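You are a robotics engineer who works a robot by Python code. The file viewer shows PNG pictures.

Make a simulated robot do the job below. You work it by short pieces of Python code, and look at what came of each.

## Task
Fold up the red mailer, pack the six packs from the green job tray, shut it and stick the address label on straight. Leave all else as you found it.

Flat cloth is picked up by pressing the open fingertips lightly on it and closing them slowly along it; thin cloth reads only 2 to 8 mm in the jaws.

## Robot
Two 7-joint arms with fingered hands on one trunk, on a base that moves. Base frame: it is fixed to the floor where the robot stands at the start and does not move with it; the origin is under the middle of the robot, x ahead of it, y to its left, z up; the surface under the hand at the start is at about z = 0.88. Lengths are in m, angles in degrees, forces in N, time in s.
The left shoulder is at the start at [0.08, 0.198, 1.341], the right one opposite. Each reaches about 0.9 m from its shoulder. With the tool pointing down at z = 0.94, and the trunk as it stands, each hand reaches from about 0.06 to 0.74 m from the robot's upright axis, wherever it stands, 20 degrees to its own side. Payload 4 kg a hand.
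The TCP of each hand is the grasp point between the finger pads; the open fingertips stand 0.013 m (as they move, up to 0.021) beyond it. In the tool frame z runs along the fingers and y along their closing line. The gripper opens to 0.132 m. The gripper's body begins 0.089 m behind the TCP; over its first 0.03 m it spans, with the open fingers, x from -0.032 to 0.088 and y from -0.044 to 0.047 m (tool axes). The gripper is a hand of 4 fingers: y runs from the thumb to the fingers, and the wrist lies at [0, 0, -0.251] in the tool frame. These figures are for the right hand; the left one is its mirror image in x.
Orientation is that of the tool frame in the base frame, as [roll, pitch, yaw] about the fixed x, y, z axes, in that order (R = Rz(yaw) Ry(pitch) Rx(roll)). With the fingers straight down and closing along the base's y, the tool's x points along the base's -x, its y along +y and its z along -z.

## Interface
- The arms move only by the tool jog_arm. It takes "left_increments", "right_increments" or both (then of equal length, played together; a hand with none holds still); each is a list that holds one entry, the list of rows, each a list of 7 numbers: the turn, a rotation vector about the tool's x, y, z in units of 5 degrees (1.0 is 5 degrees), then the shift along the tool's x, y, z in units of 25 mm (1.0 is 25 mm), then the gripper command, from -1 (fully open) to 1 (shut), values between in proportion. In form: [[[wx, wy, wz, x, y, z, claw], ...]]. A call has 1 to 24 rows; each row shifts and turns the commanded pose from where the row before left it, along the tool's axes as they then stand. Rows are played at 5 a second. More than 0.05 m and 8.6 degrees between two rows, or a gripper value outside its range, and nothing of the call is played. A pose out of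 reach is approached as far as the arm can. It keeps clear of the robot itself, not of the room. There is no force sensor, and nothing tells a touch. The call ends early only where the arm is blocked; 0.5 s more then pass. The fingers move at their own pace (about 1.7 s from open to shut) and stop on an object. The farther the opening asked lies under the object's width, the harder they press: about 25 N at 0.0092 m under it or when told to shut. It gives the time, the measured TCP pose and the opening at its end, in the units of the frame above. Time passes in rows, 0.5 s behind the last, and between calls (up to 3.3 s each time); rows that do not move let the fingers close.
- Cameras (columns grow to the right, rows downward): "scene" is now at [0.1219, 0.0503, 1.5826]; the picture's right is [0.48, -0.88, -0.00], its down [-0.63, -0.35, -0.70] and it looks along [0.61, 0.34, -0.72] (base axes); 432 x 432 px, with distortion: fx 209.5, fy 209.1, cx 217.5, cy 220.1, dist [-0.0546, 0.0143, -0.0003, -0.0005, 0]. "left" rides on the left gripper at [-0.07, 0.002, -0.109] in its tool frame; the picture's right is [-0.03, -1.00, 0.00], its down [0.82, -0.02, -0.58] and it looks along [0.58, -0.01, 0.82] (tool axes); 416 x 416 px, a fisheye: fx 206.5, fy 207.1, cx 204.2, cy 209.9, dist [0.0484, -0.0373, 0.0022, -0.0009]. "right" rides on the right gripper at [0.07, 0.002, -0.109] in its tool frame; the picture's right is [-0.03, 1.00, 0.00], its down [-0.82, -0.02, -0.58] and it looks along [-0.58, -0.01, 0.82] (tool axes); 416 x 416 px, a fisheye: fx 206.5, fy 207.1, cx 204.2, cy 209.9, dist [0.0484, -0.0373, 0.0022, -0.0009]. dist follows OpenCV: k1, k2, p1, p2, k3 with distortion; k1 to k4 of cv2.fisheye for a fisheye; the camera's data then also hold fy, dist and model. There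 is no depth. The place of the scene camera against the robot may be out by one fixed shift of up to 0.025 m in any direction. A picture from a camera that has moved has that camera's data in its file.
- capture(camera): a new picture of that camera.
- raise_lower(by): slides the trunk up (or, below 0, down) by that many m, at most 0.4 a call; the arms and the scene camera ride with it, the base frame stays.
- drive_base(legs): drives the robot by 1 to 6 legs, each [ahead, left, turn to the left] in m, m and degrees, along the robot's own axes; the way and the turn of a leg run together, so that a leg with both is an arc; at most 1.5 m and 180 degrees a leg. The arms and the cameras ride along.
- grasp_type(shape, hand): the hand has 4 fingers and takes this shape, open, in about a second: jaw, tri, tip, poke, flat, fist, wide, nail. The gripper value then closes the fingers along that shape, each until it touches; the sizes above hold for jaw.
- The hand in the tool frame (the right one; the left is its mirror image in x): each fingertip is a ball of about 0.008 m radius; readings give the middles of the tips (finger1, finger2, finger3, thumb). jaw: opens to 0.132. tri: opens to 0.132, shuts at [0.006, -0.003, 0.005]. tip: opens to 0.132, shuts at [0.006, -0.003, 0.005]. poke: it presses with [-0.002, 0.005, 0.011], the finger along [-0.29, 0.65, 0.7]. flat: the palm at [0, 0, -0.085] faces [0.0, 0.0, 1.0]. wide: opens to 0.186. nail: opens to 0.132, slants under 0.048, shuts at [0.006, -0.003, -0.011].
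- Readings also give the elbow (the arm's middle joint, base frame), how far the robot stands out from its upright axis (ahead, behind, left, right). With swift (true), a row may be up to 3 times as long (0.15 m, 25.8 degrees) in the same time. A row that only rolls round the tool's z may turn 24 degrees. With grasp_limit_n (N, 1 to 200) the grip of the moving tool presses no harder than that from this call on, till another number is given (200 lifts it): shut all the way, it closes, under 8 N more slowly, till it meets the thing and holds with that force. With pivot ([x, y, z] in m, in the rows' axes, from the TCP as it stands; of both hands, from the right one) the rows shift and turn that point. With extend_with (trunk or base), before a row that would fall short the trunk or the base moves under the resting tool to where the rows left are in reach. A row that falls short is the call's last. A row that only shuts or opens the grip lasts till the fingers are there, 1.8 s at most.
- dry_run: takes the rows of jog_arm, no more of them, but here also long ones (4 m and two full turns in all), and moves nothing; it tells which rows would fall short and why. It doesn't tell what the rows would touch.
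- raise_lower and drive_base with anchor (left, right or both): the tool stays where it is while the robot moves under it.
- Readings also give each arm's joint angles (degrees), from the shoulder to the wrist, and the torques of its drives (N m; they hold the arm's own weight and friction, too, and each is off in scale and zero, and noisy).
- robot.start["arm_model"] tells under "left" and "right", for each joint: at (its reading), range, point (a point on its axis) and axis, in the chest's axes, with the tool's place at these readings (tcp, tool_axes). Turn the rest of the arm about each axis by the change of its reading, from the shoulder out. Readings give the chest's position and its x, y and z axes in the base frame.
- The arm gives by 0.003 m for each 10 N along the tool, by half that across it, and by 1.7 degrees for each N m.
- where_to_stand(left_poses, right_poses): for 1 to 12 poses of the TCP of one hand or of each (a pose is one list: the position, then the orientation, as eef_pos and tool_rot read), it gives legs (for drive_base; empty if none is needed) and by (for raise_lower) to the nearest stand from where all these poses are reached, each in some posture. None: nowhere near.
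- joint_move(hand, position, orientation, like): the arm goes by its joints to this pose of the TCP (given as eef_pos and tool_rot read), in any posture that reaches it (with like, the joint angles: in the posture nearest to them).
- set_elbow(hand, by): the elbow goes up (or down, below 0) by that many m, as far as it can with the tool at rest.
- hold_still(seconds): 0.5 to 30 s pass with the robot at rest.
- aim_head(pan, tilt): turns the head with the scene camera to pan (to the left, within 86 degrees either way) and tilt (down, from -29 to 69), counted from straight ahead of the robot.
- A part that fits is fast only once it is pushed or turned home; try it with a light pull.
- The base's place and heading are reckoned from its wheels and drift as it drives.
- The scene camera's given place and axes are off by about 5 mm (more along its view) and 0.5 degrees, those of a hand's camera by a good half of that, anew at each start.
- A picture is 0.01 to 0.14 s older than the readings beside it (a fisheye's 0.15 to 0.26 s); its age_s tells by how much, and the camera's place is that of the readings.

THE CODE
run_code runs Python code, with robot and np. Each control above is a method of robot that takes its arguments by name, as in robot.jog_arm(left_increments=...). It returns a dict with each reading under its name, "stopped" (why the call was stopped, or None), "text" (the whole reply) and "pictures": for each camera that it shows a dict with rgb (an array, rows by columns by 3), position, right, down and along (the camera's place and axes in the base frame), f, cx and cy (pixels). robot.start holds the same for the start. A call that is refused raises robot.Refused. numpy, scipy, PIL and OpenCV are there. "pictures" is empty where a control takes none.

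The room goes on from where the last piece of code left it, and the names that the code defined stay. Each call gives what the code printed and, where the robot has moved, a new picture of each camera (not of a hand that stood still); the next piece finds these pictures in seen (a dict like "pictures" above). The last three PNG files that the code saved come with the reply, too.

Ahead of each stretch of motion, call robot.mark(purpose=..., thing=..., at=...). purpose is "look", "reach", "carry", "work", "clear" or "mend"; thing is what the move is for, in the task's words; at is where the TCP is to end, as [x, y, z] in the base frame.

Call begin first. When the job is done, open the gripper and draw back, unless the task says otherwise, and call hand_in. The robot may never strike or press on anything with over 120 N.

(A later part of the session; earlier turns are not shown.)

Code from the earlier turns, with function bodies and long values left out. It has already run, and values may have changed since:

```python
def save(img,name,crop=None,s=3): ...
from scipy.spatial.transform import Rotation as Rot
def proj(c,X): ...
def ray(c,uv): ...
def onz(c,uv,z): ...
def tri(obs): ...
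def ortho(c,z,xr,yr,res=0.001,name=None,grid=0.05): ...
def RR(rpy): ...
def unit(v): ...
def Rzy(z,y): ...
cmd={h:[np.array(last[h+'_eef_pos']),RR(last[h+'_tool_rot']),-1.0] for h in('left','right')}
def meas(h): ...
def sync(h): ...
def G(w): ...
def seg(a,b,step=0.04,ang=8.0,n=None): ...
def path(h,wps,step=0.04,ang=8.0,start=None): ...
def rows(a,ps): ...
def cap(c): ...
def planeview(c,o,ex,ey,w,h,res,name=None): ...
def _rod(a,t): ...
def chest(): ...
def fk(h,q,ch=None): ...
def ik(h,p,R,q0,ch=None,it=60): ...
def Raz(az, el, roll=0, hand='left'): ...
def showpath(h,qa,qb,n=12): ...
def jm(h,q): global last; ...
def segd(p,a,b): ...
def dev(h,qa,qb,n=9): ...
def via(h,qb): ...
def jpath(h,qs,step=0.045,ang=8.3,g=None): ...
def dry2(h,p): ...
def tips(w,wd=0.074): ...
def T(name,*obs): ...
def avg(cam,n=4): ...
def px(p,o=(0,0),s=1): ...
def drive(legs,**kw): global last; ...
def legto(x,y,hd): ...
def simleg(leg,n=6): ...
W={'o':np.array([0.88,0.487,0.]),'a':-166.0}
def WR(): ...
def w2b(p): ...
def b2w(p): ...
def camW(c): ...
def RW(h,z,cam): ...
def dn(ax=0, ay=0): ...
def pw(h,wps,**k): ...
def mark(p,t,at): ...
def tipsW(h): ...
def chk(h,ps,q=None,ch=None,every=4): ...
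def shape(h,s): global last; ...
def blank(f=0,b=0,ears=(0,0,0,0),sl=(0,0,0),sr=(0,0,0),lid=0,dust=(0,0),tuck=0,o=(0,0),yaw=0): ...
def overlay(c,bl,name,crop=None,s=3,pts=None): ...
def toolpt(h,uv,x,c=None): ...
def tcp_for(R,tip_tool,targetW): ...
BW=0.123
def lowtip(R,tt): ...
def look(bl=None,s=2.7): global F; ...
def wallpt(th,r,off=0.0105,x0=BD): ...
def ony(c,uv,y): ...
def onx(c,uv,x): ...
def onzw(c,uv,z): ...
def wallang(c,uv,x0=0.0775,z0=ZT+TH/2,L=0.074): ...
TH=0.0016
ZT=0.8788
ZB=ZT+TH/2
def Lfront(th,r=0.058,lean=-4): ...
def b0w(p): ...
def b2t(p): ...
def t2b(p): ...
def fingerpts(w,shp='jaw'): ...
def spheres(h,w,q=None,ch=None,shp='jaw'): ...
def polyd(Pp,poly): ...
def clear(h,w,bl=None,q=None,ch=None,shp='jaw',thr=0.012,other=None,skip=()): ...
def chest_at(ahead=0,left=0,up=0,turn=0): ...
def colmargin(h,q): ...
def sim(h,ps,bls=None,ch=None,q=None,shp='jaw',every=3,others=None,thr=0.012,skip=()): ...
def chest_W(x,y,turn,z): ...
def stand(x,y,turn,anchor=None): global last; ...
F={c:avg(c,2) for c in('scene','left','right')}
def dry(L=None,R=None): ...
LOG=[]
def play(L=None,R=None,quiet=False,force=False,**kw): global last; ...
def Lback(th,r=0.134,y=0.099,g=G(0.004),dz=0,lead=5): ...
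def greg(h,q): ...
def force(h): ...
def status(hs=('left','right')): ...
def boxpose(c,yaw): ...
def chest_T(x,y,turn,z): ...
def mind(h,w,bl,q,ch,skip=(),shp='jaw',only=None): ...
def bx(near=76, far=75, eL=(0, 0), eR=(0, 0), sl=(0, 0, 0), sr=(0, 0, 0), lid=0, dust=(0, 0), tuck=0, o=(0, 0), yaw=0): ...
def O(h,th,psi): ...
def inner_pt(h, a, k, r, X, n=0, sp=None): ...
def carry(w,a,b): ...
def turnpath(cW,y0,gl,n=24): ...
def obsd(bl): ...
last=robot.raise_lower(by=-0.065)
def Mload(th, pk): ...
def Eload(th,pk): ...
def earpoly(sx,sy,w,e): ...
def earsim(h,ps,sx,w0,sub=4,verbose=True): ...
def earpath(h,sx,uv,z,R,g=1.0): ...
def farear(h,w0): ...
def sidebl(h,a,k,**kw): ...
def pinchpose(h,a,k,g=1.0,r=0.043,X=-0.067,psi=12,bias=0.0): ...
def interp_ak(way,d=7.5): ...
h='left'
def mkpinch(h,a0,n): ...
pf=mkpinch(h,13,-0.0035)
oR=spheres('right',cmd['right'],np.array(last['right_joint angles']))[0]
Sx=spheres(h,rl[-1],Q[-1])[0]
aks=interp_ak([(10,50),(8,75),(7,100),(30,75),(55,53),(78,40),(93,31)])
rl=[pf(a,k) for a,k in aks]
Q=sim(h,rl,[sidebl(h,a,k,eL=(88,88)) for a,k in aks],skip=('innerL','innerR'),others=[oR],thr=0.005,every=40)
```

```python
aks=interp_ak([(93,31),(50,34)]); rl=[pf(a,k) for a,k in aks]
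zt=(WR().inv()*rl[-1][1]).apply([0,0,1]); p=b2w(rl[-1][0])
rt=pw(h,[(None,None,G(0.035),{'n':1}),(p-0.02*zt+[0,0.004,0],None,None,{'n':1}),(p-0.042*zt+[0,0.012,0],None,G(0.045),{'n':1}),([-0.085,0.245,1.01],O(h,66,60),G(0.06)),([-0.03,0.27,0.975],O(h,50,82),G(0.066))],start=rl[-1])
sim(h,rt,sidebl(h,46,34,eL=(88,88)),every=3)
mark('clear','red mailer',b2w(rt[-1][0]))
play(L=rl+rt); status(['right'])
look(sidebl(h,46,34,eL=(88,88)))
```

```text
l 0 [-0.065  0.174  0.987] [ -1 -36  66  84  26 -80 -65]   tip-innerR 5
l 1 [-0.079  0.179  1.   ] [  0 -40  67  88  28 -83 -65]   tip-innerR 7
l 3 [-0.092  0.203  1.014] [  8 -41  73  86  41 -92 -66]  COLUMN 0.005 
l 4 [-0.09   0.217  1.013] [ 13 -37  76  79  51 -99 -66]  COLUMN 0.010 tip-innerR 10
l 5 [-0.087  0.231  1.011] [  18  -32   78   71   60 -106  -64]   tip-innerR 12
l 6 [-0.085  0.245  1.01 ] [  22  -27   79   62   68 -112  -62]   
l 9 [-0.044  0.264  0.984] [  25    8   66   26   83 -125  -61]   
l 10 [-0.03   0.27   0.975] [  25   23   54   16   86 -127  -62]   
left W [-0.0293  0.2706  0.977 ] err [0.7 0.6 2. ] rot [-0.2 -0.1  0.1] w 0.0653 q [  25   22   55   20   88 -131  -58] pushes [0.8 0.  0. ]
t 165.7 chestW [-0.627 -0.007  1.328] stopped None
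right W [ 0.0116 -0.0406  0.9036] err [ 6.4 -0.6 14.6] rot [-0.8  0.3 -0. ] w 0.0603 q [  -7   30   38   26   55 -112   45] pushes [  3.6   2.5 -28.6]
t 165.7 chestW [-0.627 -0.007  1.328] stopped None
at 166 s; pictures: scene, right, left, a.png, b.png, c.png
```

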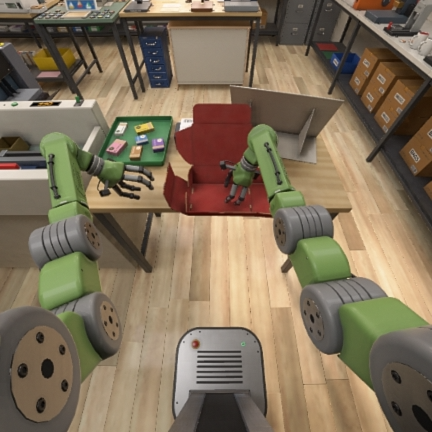

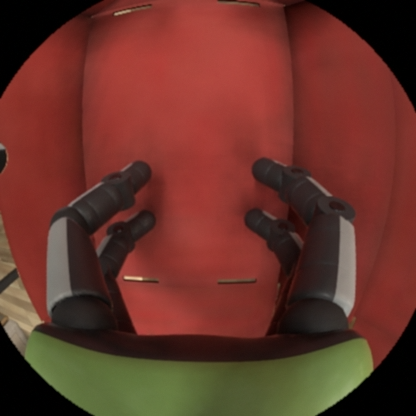

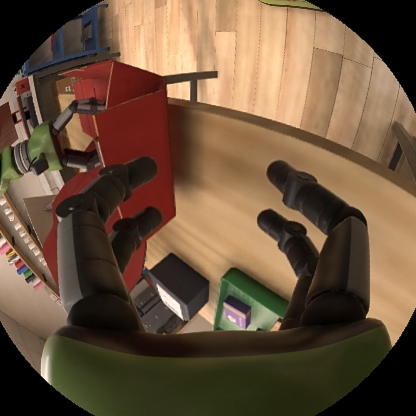

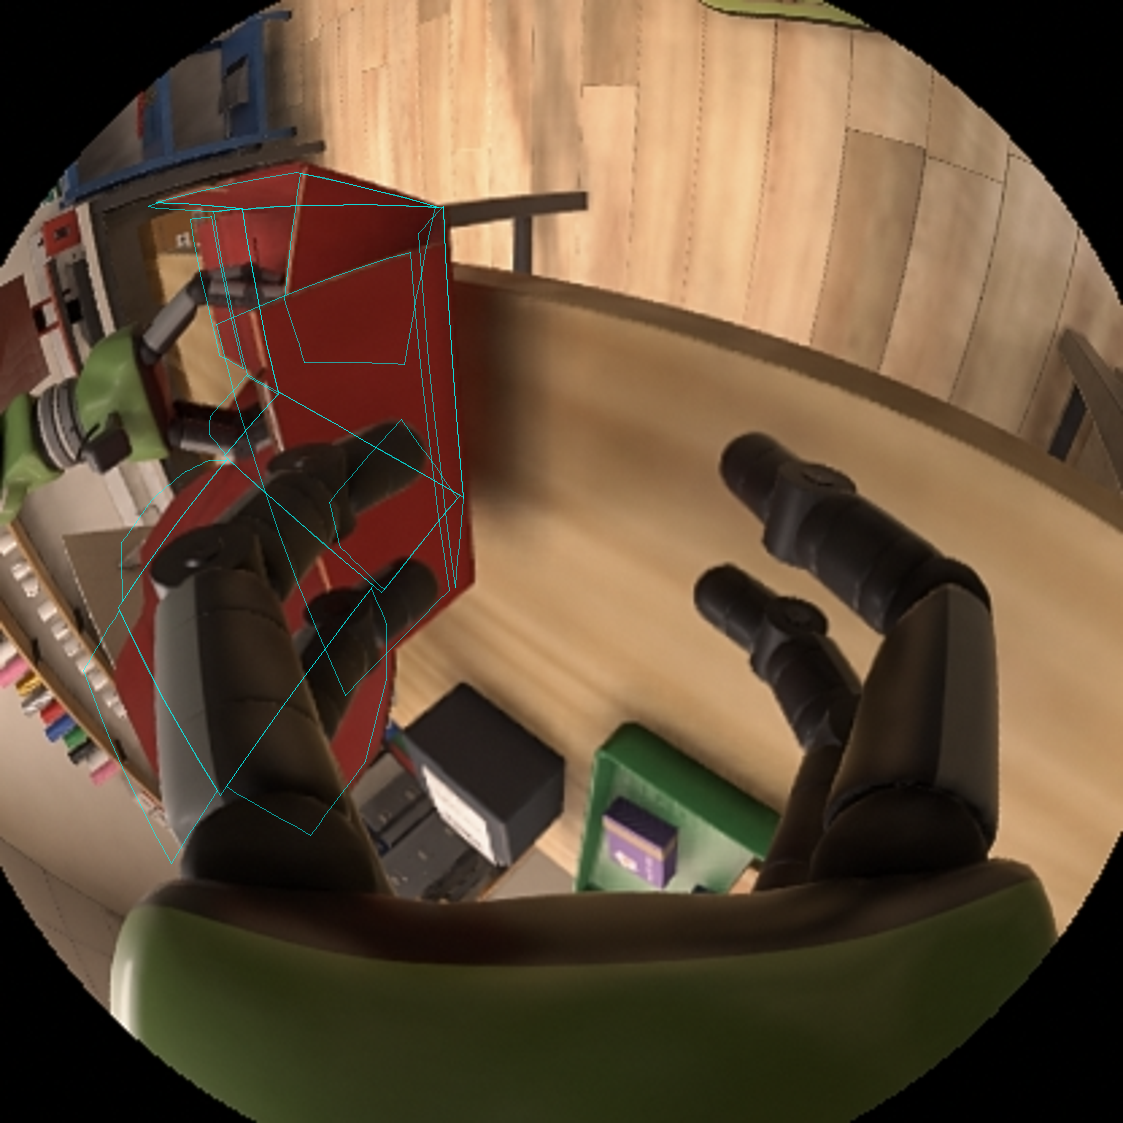

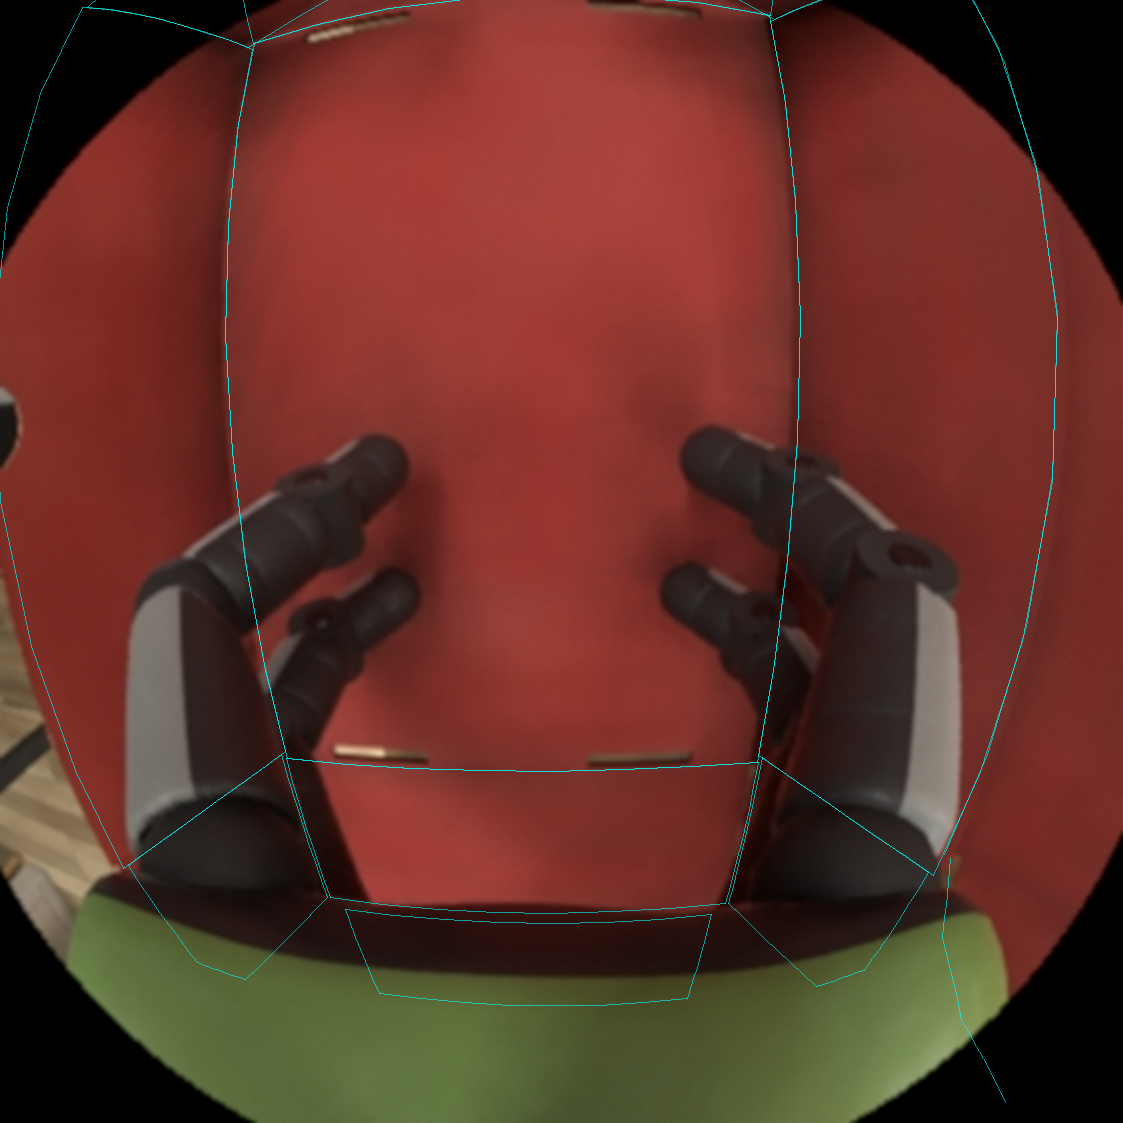

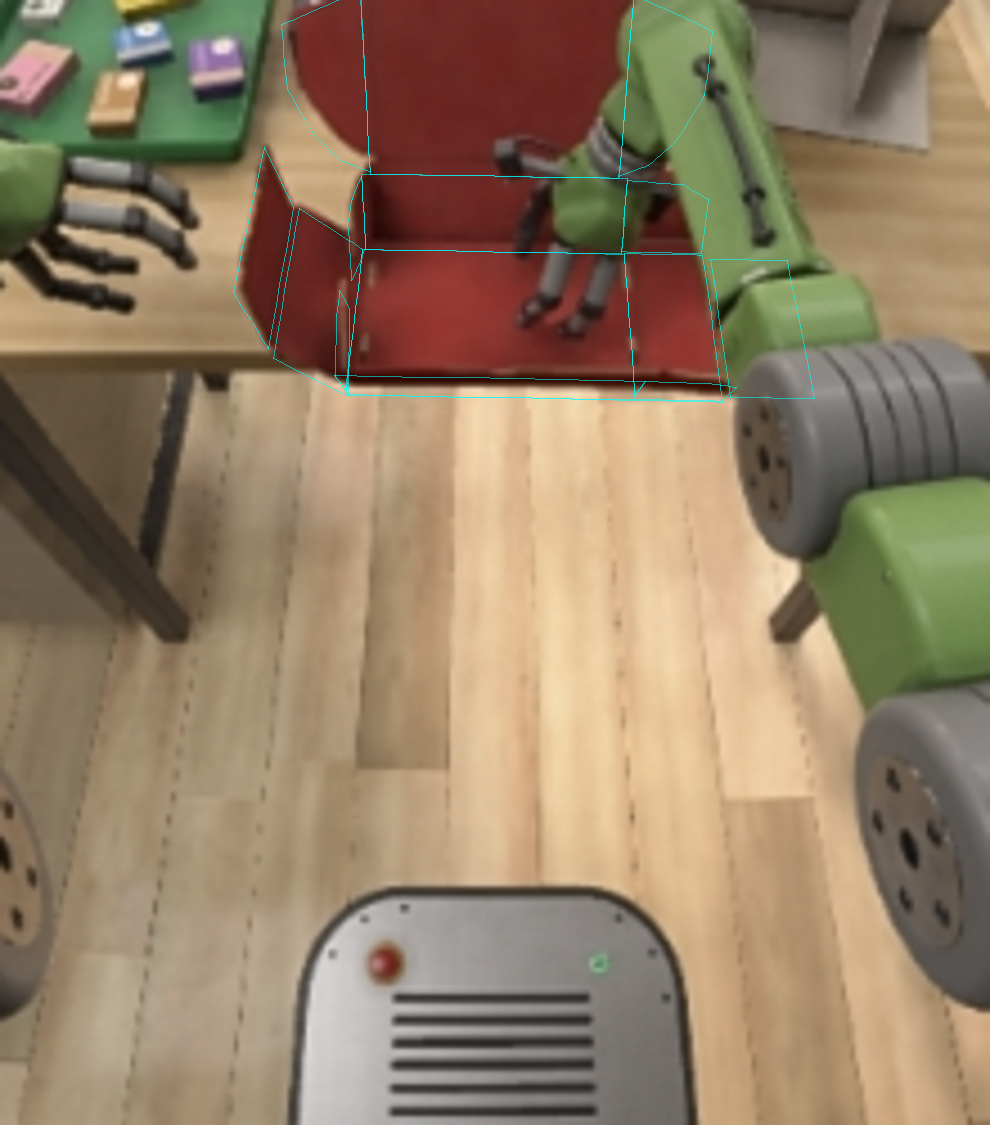

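```python
ortho(camW(F['right']),ZT+TH,(-0.1,0.1),(-0.16,0.16),0.0003,'a.png',0.02)
print([k for k in last if 'left' in k])
def tipsT(h,rd=None):
    rd=rd or last; k=[k for k in rd if k.startswith(h) and 'tip' in k][0]
    p=np.array(rd[h+'_eef_pos']); R=Rot.from_euler('xyz',rd[h+'_tool_rot'],degrees=True); v=rd[k]
    v=np.array(list(v.values()) if isinstance(v,dict) else v).reshape(-1,3)
    return np.round(R.inv().apply(v-p),4)
try:
    for rd in LOG[-14:]:
        print(rd['left_gripper_width'],tipsT('left',rd).tolist())
except Exception as e: print('err',e); print(last['text'])
```

```text
['left_eef_pos', 'left_tool_rot', 'left_gripper_width', 'left_shape', 'left_fingertips', 'left_joint angles', 'left_joint torques', 'left_elbow', "left joints allow a turn about the tool's z of", 'trunk travel left (down, up)']
0.0011 [[1.0191, -0.6581, 0.8866], [0.9875, -0.6675, 0.87], [0.9951, -0.6765, 0.861], [1.0257, -0.6677, 0.876]]
0.0004 [[0.9185, -0.2773, 1.2222], [0.8893, -0.2922, 1.2064], [0.8941, -0.2999, 1.2029], [0.9236, -0.2852, 1.2184]]
0.0004 [[0.9188, -0.2775, 1.2225], [0.8896, -0.2924, 1.2067], [0.8944, -0.3001, 1.2032], [0.9239, -0.2854, 1.2187]]
0.0004 [[1.0225, -0.5163, 1.0984], [0.9896, -0.5249, 1.0855], [0.9925, -0.5332, 1.0813], [1.0257, -0.5247, 1.0938]]
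0.0004 [[1.0217, -0.5153, 1.0986], [0.9888, -0.5239, 1.0857], [0.9917, -0.5322, 1.0815], [1.0248, -0.5237, 1.0941]]
0.0004 [[1.0225, -0.5161, 1.0978], [0.9896, -0.5248, 1.085], [0.9924, -0.5331, 1.0808], [1.0256, -0.5246, 1.0933]]
0.0004 [[1.1587, -0.7265, 0.6564], [1.1249, -0.7327, 0.6445], [1.1275, -0.7393, 0.6379], [1.1616, -0.7332, 0.6494]]
0.0004 [[0.9932, -0.764, 0.6908], [0.9594, -0.7703, 0.679], [0.9619, -0.777, 0.6731], [0.996, -0.7707, 0.6838]]
0.0004 [[0.8651, -0.8302, 0.8664], [0.8357, -0.8354, 0.8456], [0.8399, -0.8413, 0.8399], [0.8699, -0.836, 0.8597]]
0.0317 [[0.7657, -0.8761, 0.8918], [0.7465, -0.8767, 0.8604], [0.7883, -0.8784, 0.8365], [0.8059, -0.8774, 0.8667]]
0.0146 [[0.6474, -0.8905, 0.9525], [0.6274, -0.891, 0.9227], [0.6384, -0.8925, 0.9152], [0.658, -0.8908, 0.9463]]
0.0135 [[0.2136, -0.4831, 1.3728], [0.1933, -0.4899, 1.3446], [0.1996, -0.5004, 1.3416], [0.2203, -0.4933, 1.3705]]
0.0143 [[0.1399, 0.4378, 1.4485], [0.1132, 0.4327, 1.4244], [0.1104, 0.4225, 1.4307], [0.1379, 0.4271, 1.4549]]
0.0653 [[0.9715, -0.5949, 0.9168], [0.9372, -0.6011, 0.9071], [0.9625, -0.6625, 0.8588], [0.9972, -0.6563, 0.8682]]
at 166 s; pictures: a.png
```

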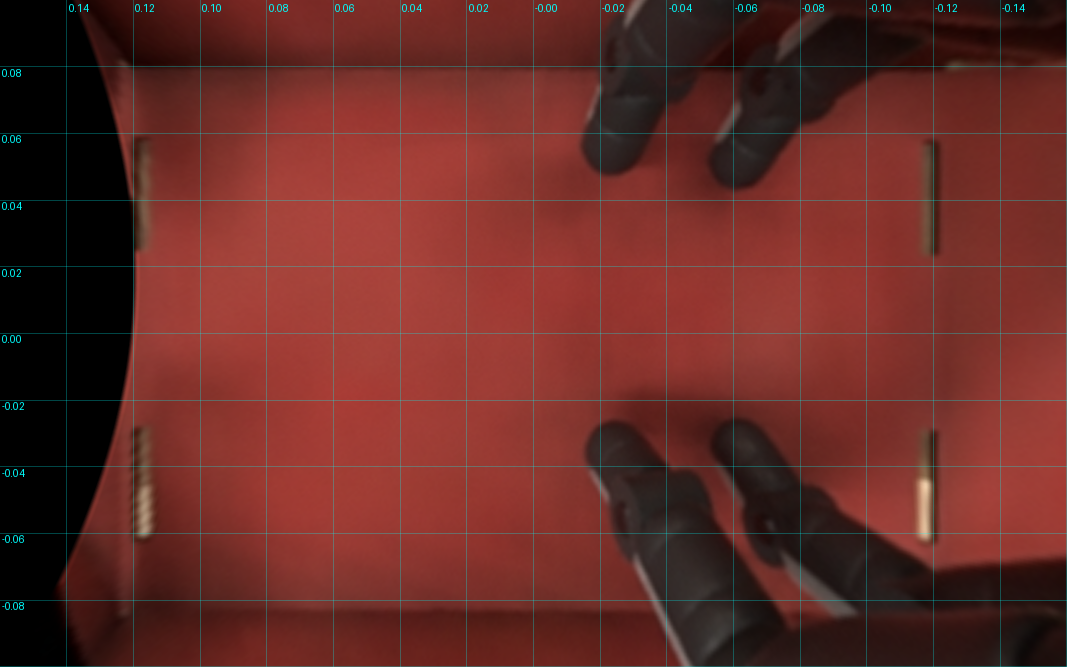

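```python
W['o']=w2b([-0.002,-0.001,0]); W['a']-=0.2
for rd in LOG[-6:]: print(rd['left_gripper_width'],np.round(rd['left_fingertips'],4).tolist())
print(np.round(last['right_fingertips'],4).tolist())
def rollpose(h,a,k,r,lam,psi,w=None,Dy=None,X=-0.004,tz=0.007):
    # inner fingertips on the inner panel at r; the outer ones w away, or just outside the upright wall at Dy
    s=1 if h=='left' else -1; U=inner_pt(h,a,k,r,X,0.0093); R=O(h,90-lam,psi); Rw=WR().inv()*R
    e=np.array([0,s*np.cos(np.radians(lam)),-np.sin(np.radians(lam))])
    sep=(w+0.016) if w is not None else (Dy-s*U[1])/np.cos(np.radians(lam))
    tcp=U+e*sep/2-Rw.apply([0,0,tz])
    return [w2b(tcp),R,G(max(0,sep-0.016))],U,U+e*sep
tab=[(42,33,0.052,40,76,0.066,None),(54,37,0.052,40,78,0.066,None),(66,43,0.052,40,80,0.066,None),(76,52,0.052,39,82,0.066,None),(83,64,0.052,37,84,0.068,None),(87,78,0.052,32,86,None,0.136),
 (89,92,0.052,26,87,None,0.134),(90,106,0.051,20,88,None,0.133),(90,120,0.05,14,88,None,0.1325),(90,134,0.05,9,88,None,0.1325),(90,148,0.05,5,88,None,0.1325),(90,160,0.05,2,88,None,0.1325)]
def rollpath(h,tab):
    ps=[]
    for a,k,r,lam,psi,w,Dy in tab:
        p,U,D=rollpose(h,a,k,r,lam,psi,w,Dy); ps.append(p); print(a,k,'U',np.round(U[1:],3),'D',np.round(D[1:],3),'w %.3f'%((1-p[2])/2*0.132))
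    return ps
rp=rollpath(h,tab)
oR=spheres('right',cmd['right'],np.array(last['right_joint angles']))[0]
Q=sim(h,rp,[sidebl(h,t[0],t[1],eL=(90,90)) for t in tab],others=[oR],thr=0.01,every=1)
```

```text
0.0004 [[-0.0186, 0.0054, 0.0036], [0.0177, 0.0032, 0.0048], [0.0179, -0.006, 0.0038], [-0.0184, -0.0047, 0.0034]]
0.0317 [[-0.0179, 0.0236, 0.0051], [0.0189, 0.024, 0.0047], [0.018, -0.0242, 0.0046], [-0.017, -0.0238, 0.0053]]
0.0146 [[-0.0182, 0.0032, -0.0002], [0.0177, 0.0049, 0.0008], [0.0184, -0.0083, 0.0025], [-0.0184, -0.0088, 0.0024]]
0.0135 [[-0.0177, 0.0044, 0.0007], [0.0177, 0.0043, 0.0018], [0.0184, -0.0083, 0.0025], [-0.0178, -0.008, 0.0013]]
0.0143 [[-0.0181, 0.0029, 0.0004], [0.018, 0.0058, 0.0015], [0.0183, -0.0065, 0.0022], [-0.0185, -0.0096, 0.0018]]
0.0653 [[-0.0183, 0.0411, 0.0048], [0.0179, 0.0415, 0.0044], [0.0182, -0.0407, 0.004], [-0.0183, -0.0413, 0.0046]]
[[0.0184, 0.0379, 0.0057], [-0.0172, 0.0377, 0.0042], [-0.0176, -0.0403, 0.005], [0.0173, -0.0387, 0.0055]]
42 33 U [0.204 0.983] D [0.267 0.93 ] w 0.066
54 37 U [0.177 0.998] D [0.24  0.946] w 0.066
66 43 U [0.145 1.006] D [0.208 0.954] w 0.066
76 52 U [0.115 1.005] D [0.178 0.953] w 0.066
83 64 U [0.091 0.996] D [0.158 0.945] w 0.068
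87 78 U [0.075 0.982] D [0.136 0.943] w 0.056
89 92 U [0.067 0.967] D [0.134 0.934] w 0.058
90 106 U [0.066 0.953] D [0.133 0.928] w 0.055
90 120 U [0.069 0.94 ] D [0.132 0.924] w 0.049
90 134 U [0.074 0.928] D [0.132 0.919] w 0.043
90 148 U [0.082 0.918] D [0.132 0.914] w 0.035
90 160 U [0.09  0.911] D [0.132 0.91 ] w 0.026
l 0 [-0.006  0.24   0.962] [  22   18   52   27   83 -119  -62]   tip-innerR 0
l 1 [-0.005  0.213  0.977] [  19   17   55   27   84 -122  -57]   tip-innerR 0
l 2 [-0.005  0.181  0.985] [  15   16   57   26   84 -122  -54]   tip-innerR 0
l 3 [-0.005  0.151  0.985] [  12   16   58   26   82 -122  -51]   tip-innerR 0
l 4 [-0.005  0.128  0.976] [   9   18   57   26   79 -121  -50]   tip-innerR 0
l 5 [-0.004  0.109  0.968] [   4   19   56   25   74 -121  -48]   tip-frontearR 8 | tip-outerR 2 | tip-innerR 1
l 6 [-0.004  0.104  0.957] [   1   20   55   26   68 -121  -46]   tip-frontearR 6 | tip-outerR 2 | tip-innerR 1
l 7 [-0.004  0.102  0.947] [  -1   21   53   26   62 -121  -45]   tip-frontearR 5 | tip-backearR 7 | tip-outerR 2 | tip-innerR 1
l 8 [-0.004  0.102  0.939] [  -4   22   52   26   55 -121  -43]   tip-frontearR 4 | tip-backearR 6 | tip-outerR 1 | tip-innerR 1
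l 9 [-0.004  0.104  0.931] [  -6   22   51   27   50 -120  -43]   tip-frontearR 4 | tip-backearR 5 | tip-outerR 1 | tip-innerR 1
l 10 [-0.004  0.108  0.923] [  -8   23   50   27   46 -120  -42]   tip-frontearR 4 | tip-backearR 4 | tip-outerR 1 | tip-innerR 1
l 11 [-0.004  0.112  0.917] [  -8   23   48   27   42 -119  -42]   tip-frontearR 4 | tip-backearR 4 | tip-outerR 1 | tip-innerR 1
at 166 s; pictures: none, as the robot has not moved
```

```python
tab=[(42,33,0.052,40,76,0.066,None),(54,37,0.052,40,78,0.066,None),(66,43,0.052,40,80,0.066,None),(76,52,0.052,39,82,0.066,None),(83,64,0.052,36,84,0.066,None),(87,78,0.052,31,86,0.058,None),
 (89,92,0.052,26,87,0.058,None),(90,106,0.051,20,88,0.054,None),(90,120,0.05,14,88,0.049,None),(90,134,0.05,9,88,0.043,None),(90,148,0.05,5,88,0.035,None),(90,160,0.05,2,88,0.026,None)]
def rollpath(h,tab):
    ps=[]
    for a,k,r,lam,psi,w,Dy in tab:
        p,U,D=rollpose(h,a,k,r,lam,psi,w,Dy,tz=0.0045); ps.append(p); print(a,k,'U',np.round(U[1:],3),'D',np.round(D[1:],3),'w %.3f'%((1-p[2])/2*0.132))
    return ps
rp=rollpath(h,tab)
def dense(h,ps,n=2,start=None):
    out=path(h,[(p[0],p[1],None,{'n':n}) for p in ps],start=start)
    for i,o in enumerate(out): o[2]=ps[i//n][2]
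    return out
ps=dense(h,rp[:7]); mark('work','red mailer',b2w(rp[6][0]))
play(L=ps); status(['right'])
look(sidebl(h,89,92,eL=(90,90)))
```

```text
42 33 U [0.204 0.983] D [0.267 0.93 ] w 0.066
54 37 U [0.177 0.998] D [0.24  0.946] w 0.066
66 43 U [0.145 1.006] D [0.208 0.954] w 0.066
76 52 U [0.115 1.005] D [0.178 0.953] w 0.066
83 64 U [0.091 0.996] D [0.157 0.947] w 0.066
87 78 U [0.075 0.982] D [0.138 0.943] w 0.058
89 92 U [0.067 0.967] D [0.134 0.934] w 0.058
90 106 U [0.066 0.953] D [0.132 0.929] w 0.054
90 120 U [0.069 0.94 ] D [0.132 0.924] w 0.049
90 134 U [0.074 0.928] D [0.132 0.919] w 0.043
90 148 U [0.082 0.918] D [0.133 0.914] w 0.035
90 160 U [0.09  0.911] D [0.132 0.91 ] w 0.026
left W [-0.0023  0.1042  0.9592] err [1.9 1.8 4.5] rot [-0.5 -0.3  0.1] w 0.0598 q [   1   19   56   25   68 -121  -46] pushes [-0.3 -2.6 -7.9]
t 169.0 chestW [-0.626 -0.007  1.328] stopped None
right W [ 0.0125 -0.0392  0.9046] err [ 5.2 -0.2 15.6] rot [-0.8  0.2 -0. ] w 0.0603 q [  -7   30   38   26   55 -112   45] pushes [  5.3   3.  -28.5]
t 169.0 chestW [-0.626 -0.007  1.328] stopped None
at 169 s; pictures: scene, left, a.png, b.png, c.png
```

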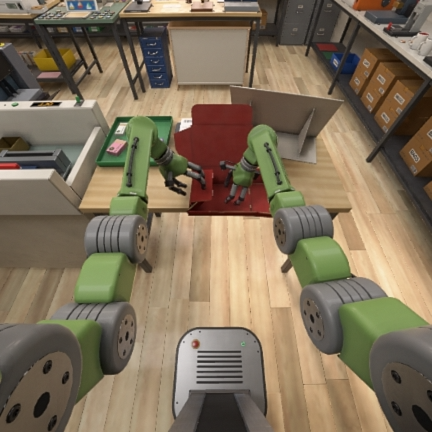

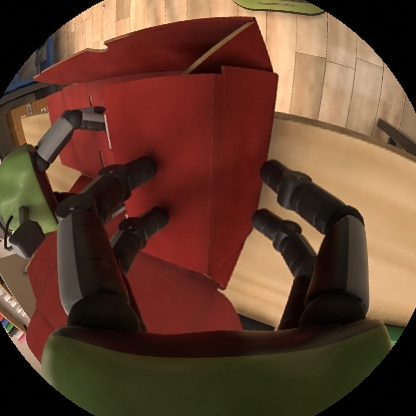

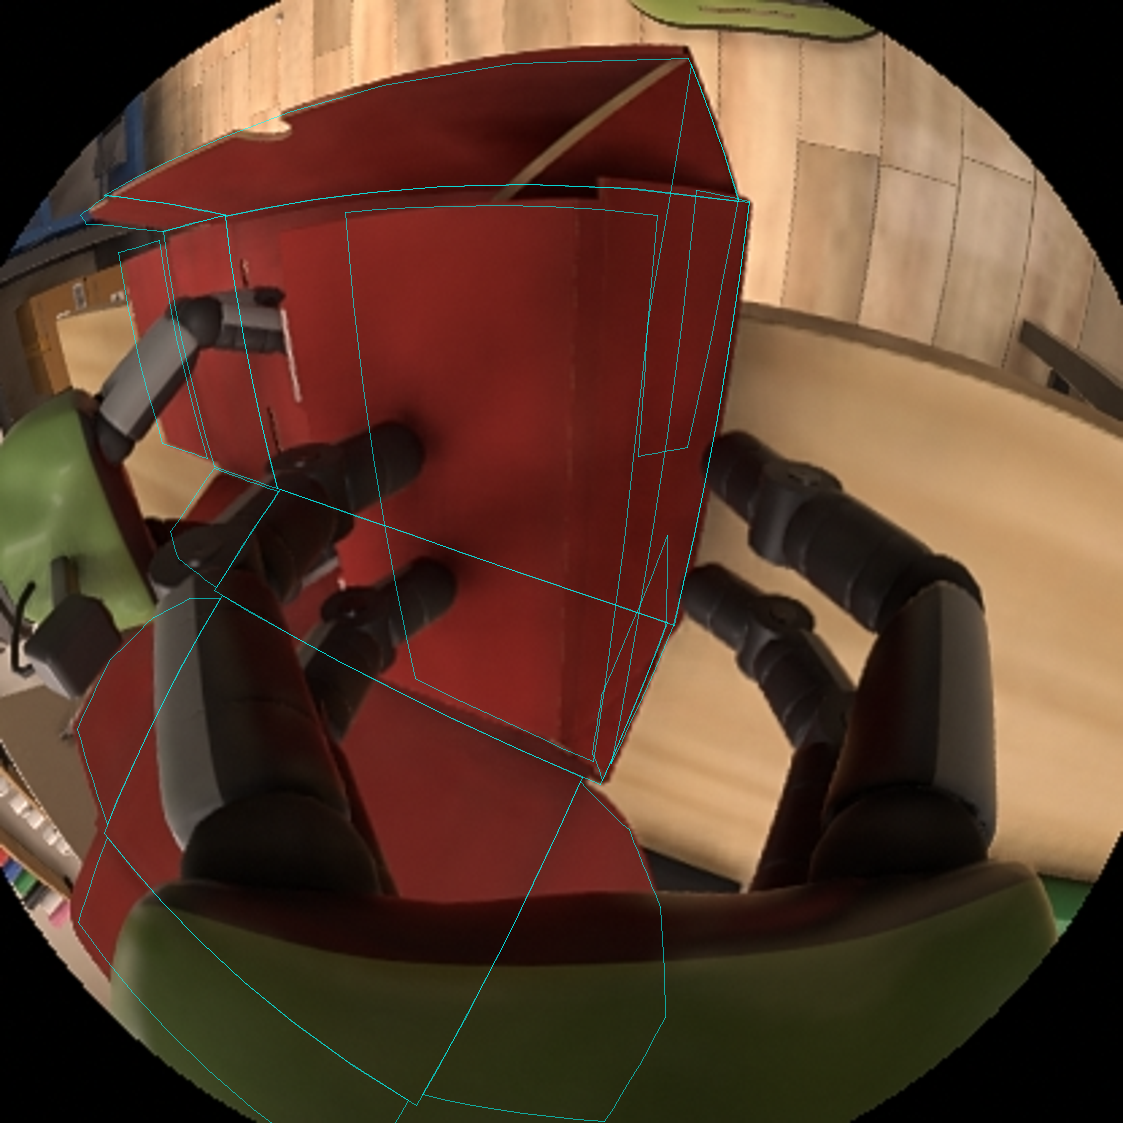

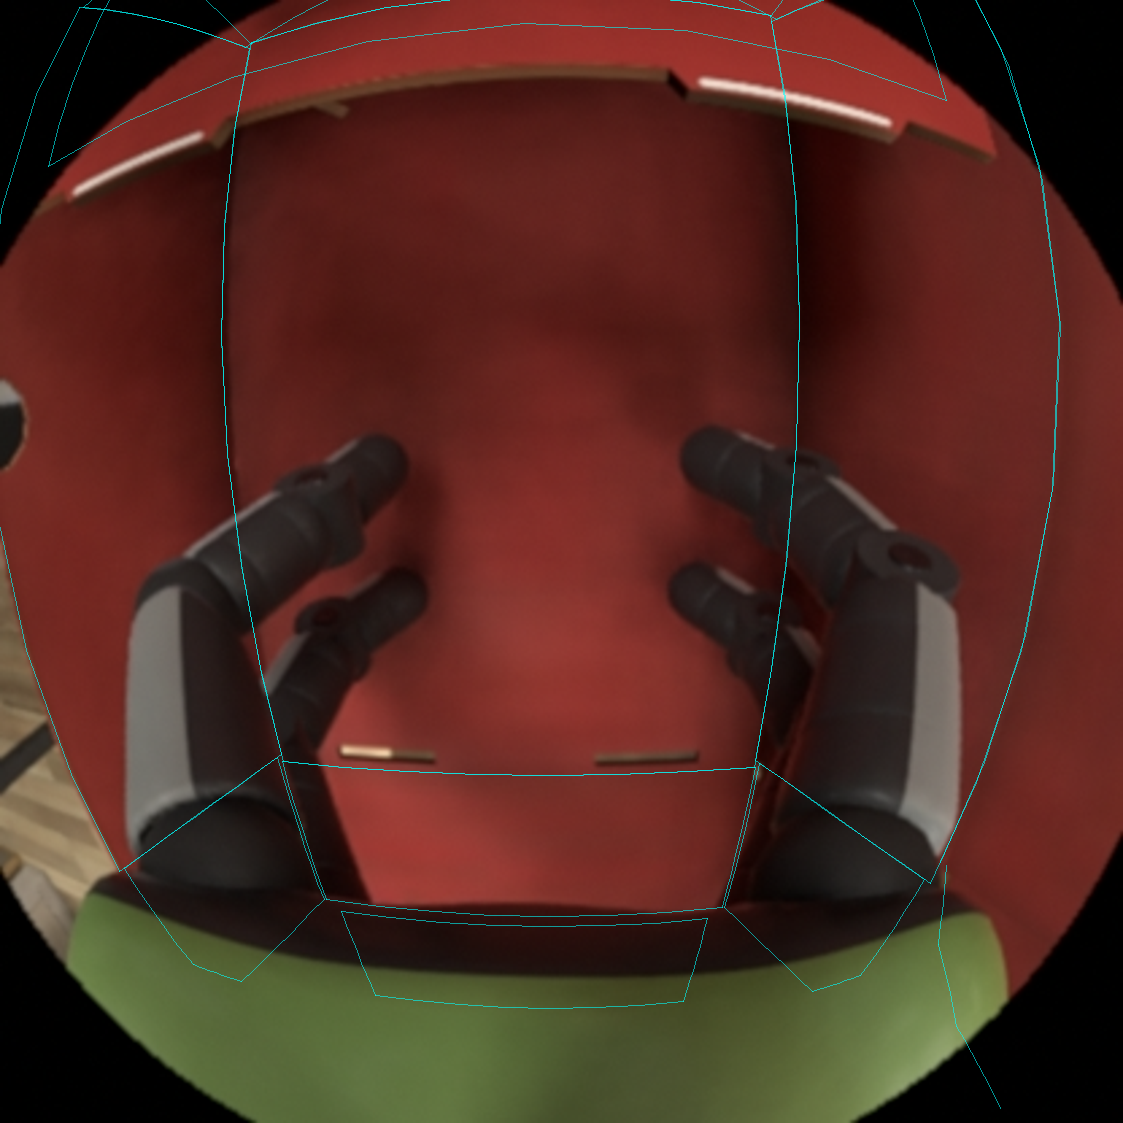

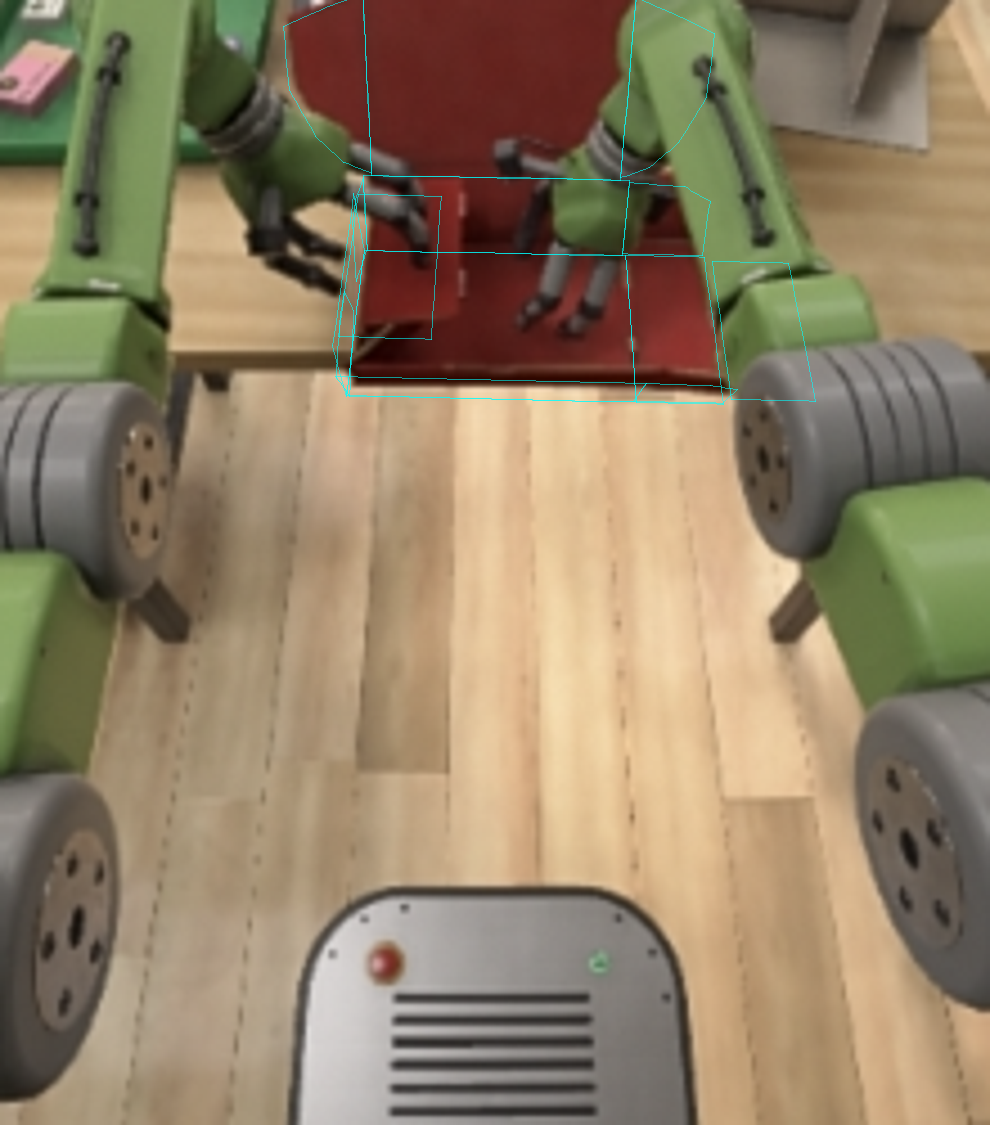

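```python
cL=camW(F['left'])
save(F['left']['rgb'],'a.png',(90,0,300,110),5.5)
for nm,p,X in[('outer top/spine',(598,180),-0.082),('inner hinge',(575,208),-0.077),('inner tip',(280,232),-0.077),('base corner',(750,203),-0.082),('near wall top',(690,50),-0.107),('far spine',(598,780),0.082)]:
    print(nm,np.round(onx(cL,np.array(p)/2.7-0.5,X),4))
print(np.round(tipsW('left'),4))
```

```text
outer top/spine [-0.082  -4.2838 12.166 ]
inner hinge [-0.077  -8.4277 20.0602]
inner tip [-0.077  -6.7476  6.4267]
base corner [-0.082  -4.4469 34.838 ]
near wall top [-0.107  -0.6056  4.8172]
far spine [0.082  0.5148 0.4406]
[[-0.0197  0.0619  0.9729]
 [ 0.0159  0.0712  0.9727]
 [ 0.0167  0.1352  0.9396]
 [-0.0199  0.1337  0.9371]]
at 169 s; pictures: a.png
```

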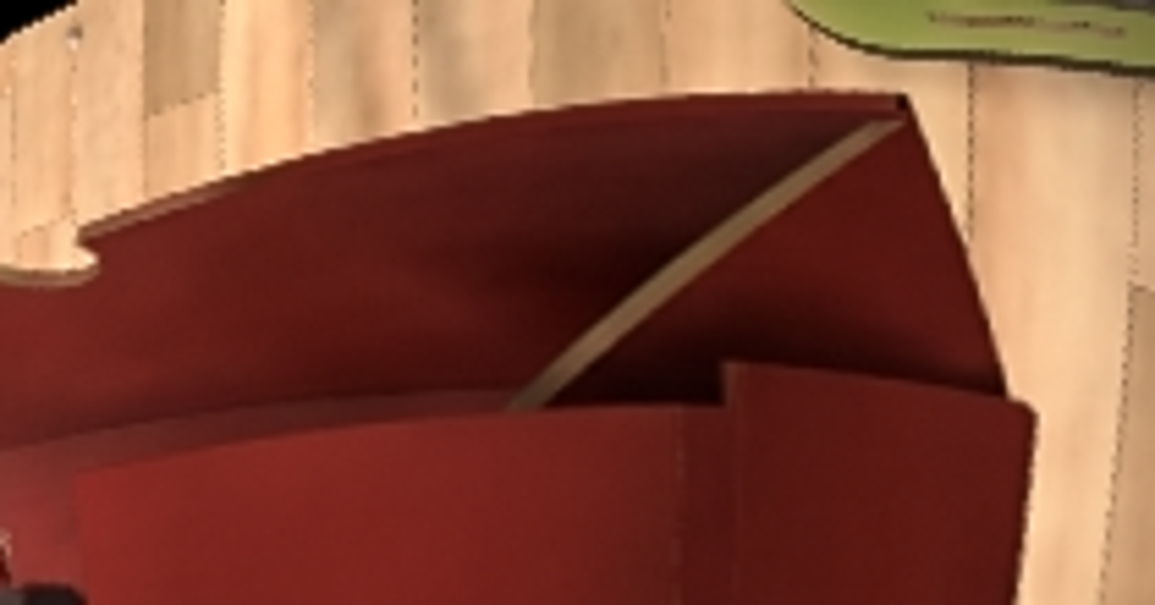

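```python
def chain(h,pts,L=(0.0748,0.007,0.072),c=None):
    s=1 if h=='left' else -1; cw=camW(c or F[h]); o=cw['position'][1:]; p=np.array([s*BW,ZB]); out=[]
    for uv,l in zip(pts,L):
        d=unit(ray(cw,uv)[1:]); b=(o-p)@d; disc=b*b-((o-p)@(o-p)-l*l)
        t=-b-np.sqrt(max(disc,0)); q=o+t*d; q2=o+(-b+np.sqrt(max(disc,0)))*d
        print(np.round(q,4),'ang %.0f'%np.degrees(np.arctan2(q[1]-p[1],s*(q[0]-p[0]))),'| alt',np.round(q2,4),'%.0f'%np.degrees(np.arctan2(q2[1]-p[1],s*(q2[0]-p[0]))),'disc',disc>0); p=q
chain('left',[px((596,300),s=2.7),px((572,300),s=2.7),px((282,280),s=2.7)])
cw=camW(F['left']); print(cw['position']); print(onzw(F['left'],px((750,203),s=2.7),ZT))
```

```text
[0.1065 0.9526] ang 103 | alt [0.0607 0.8383] -146 disc True
[0.1045 0.9593] ang 107 | alt [0.1002 0.9496] -155 disc True
[0.1157 1.0304] ang 81 | alt [0.033  0.9672] 174 disc True
[-0.08079034  0.1475292   1.0547    ]
[-0.08153267  0.12300126  0.8788    ]
at 169 s; pictures: none, as the robot has not moved
```

```python
A=avg('left',6); save(A['rgb'],'a.png',(185,250,245,305),18); save(A['rgb'],'b.png',(185,50,245,105),18)
g=A['rgb'].astype(float); print(np.round(g[100:130,200:235,0].mean(0)).astype(int))
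B=avg('scene',4); save(B['rgb'],'c.png',(175,160,225,225),16)
```

```text
[104 103 102 101 101 100  99  98  97  96  97  96  94  91  87  87  87  87
  87  87  87  87  88  90  89  89  90  90  91  91  91  91  92  92  92]
at 169 s; pictures: a.png, b.png, c.png
```

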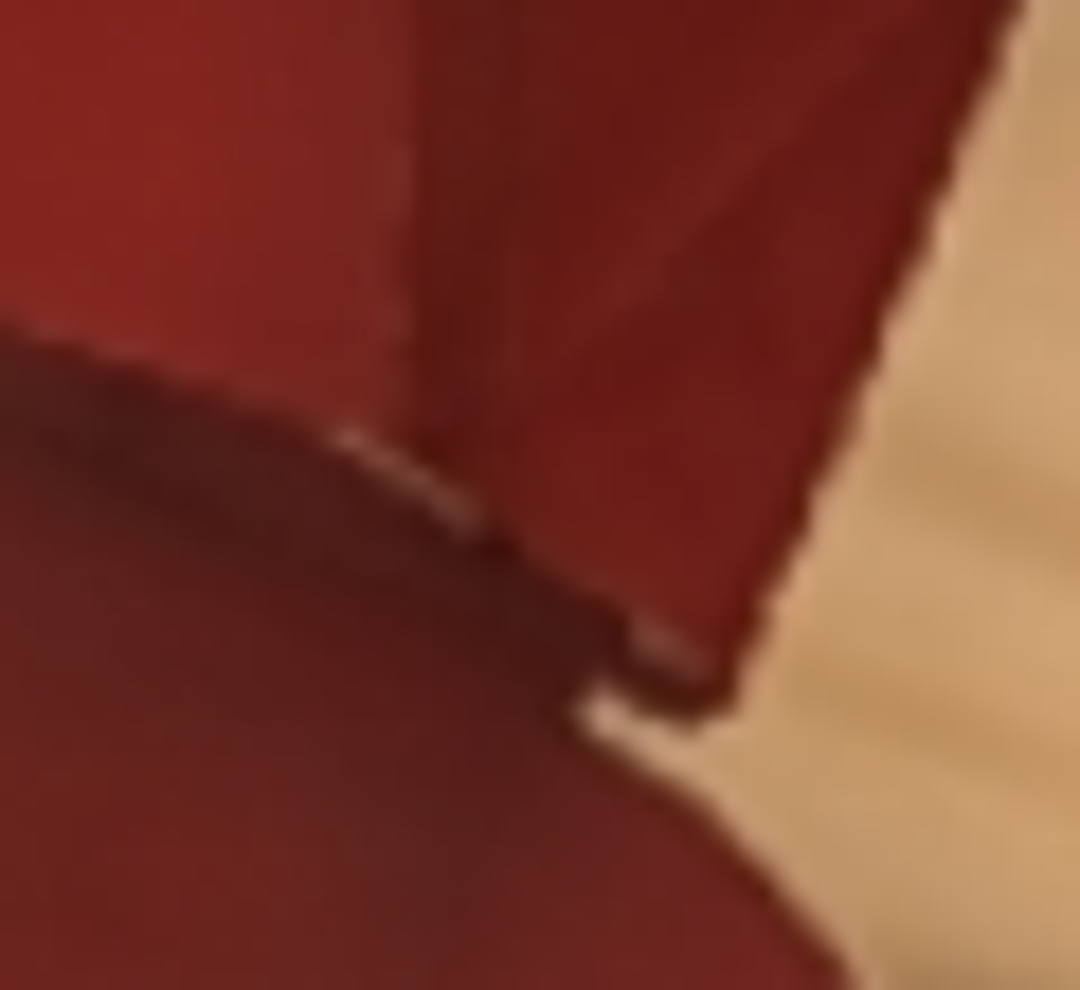

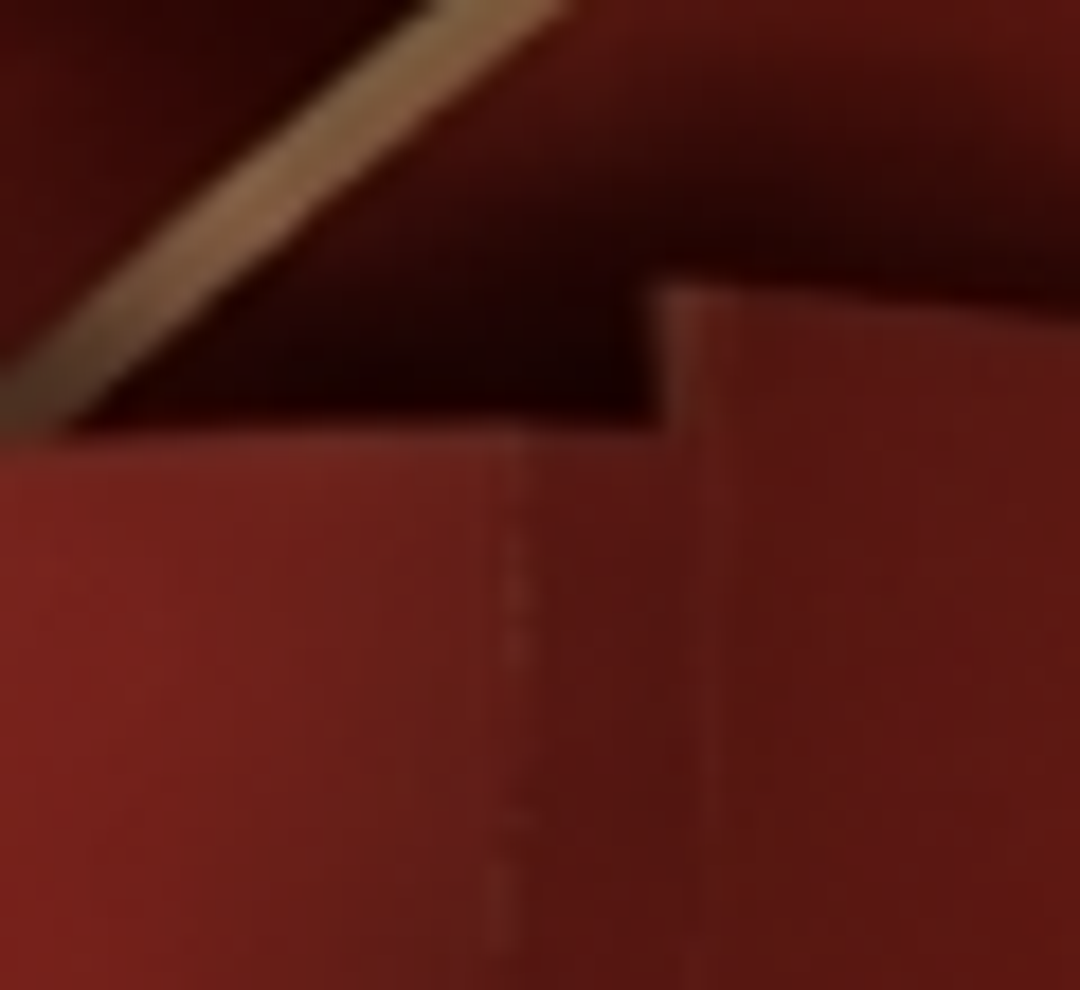

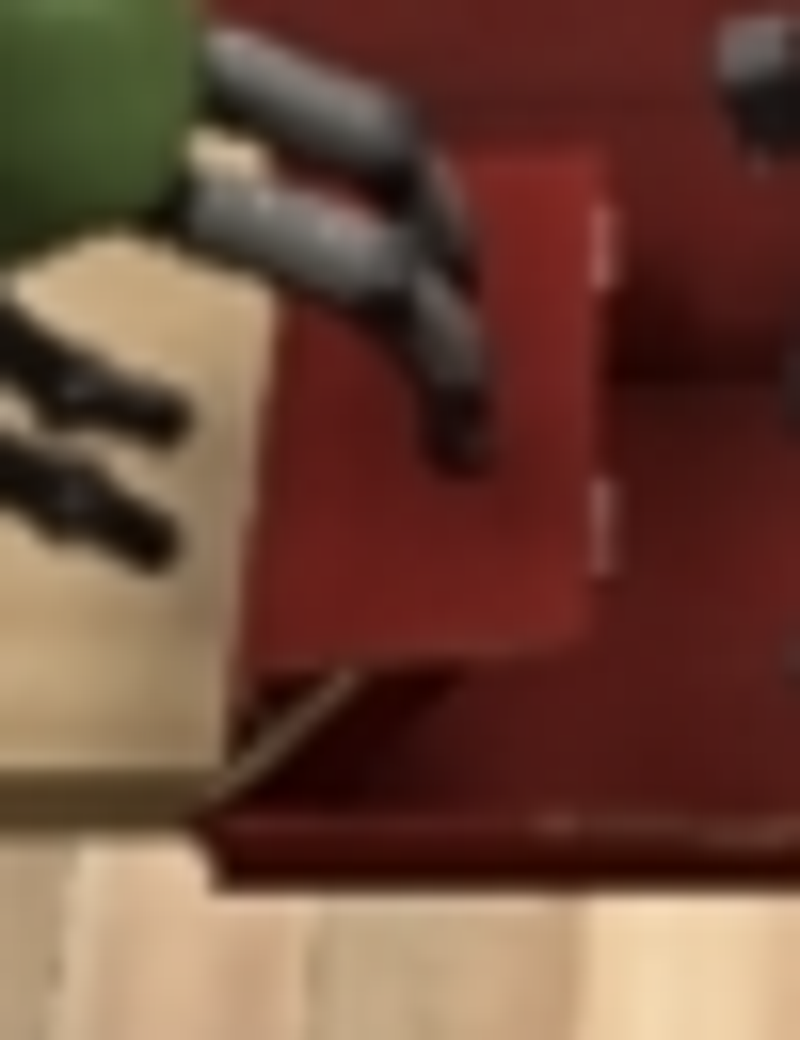

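```python
def rollpath2(h,tab,Dy=0.1325):
    ps=[]
    for a,k,r,lam in tab:
        p,U,D=rollpose(h,a,k,r,lam,88,None,Dy,tz=0.0045); ps.append(p); print(a,k,'U',np.round(U[1:],3),'D',np.round(D[1:],3),'w %.3f'%((1-p[2])/2*0.132))
    return ps
rp=rollpath2(h,[(95,82,0.037,28),(89,92,0.036,27),(89,110,0.035,22)],0.134)
ps=dense(h,rp); mark('work','red mailer',b2w(rp[-1][0]))
play(L=ps)
look(sidebl(h,89,108,eL=(90,90)))
```

```text
95 82 U [0.075 0.969] D [0.134 0.938] w 0.051
89 92 U [0.083 0.967] D [0.134 0.941] w 0.041
89 110 U [0.083 0.955] D [0.134 0.934] w 0.040
left W [-0.0025  0.1104  0.9568] err [1.7 0.4 7.9] rot [-0.7 -0.5  0. ] w 0.0423 q [   0   20   56   25   65 -122  -46] pushes [  2.4  -0.  -13.9]
t 170.8 chestW [-0.626 -0.008  1.328] stopped None
at 171 s; pictures: scene, left, a.png, b.png, c.png
```

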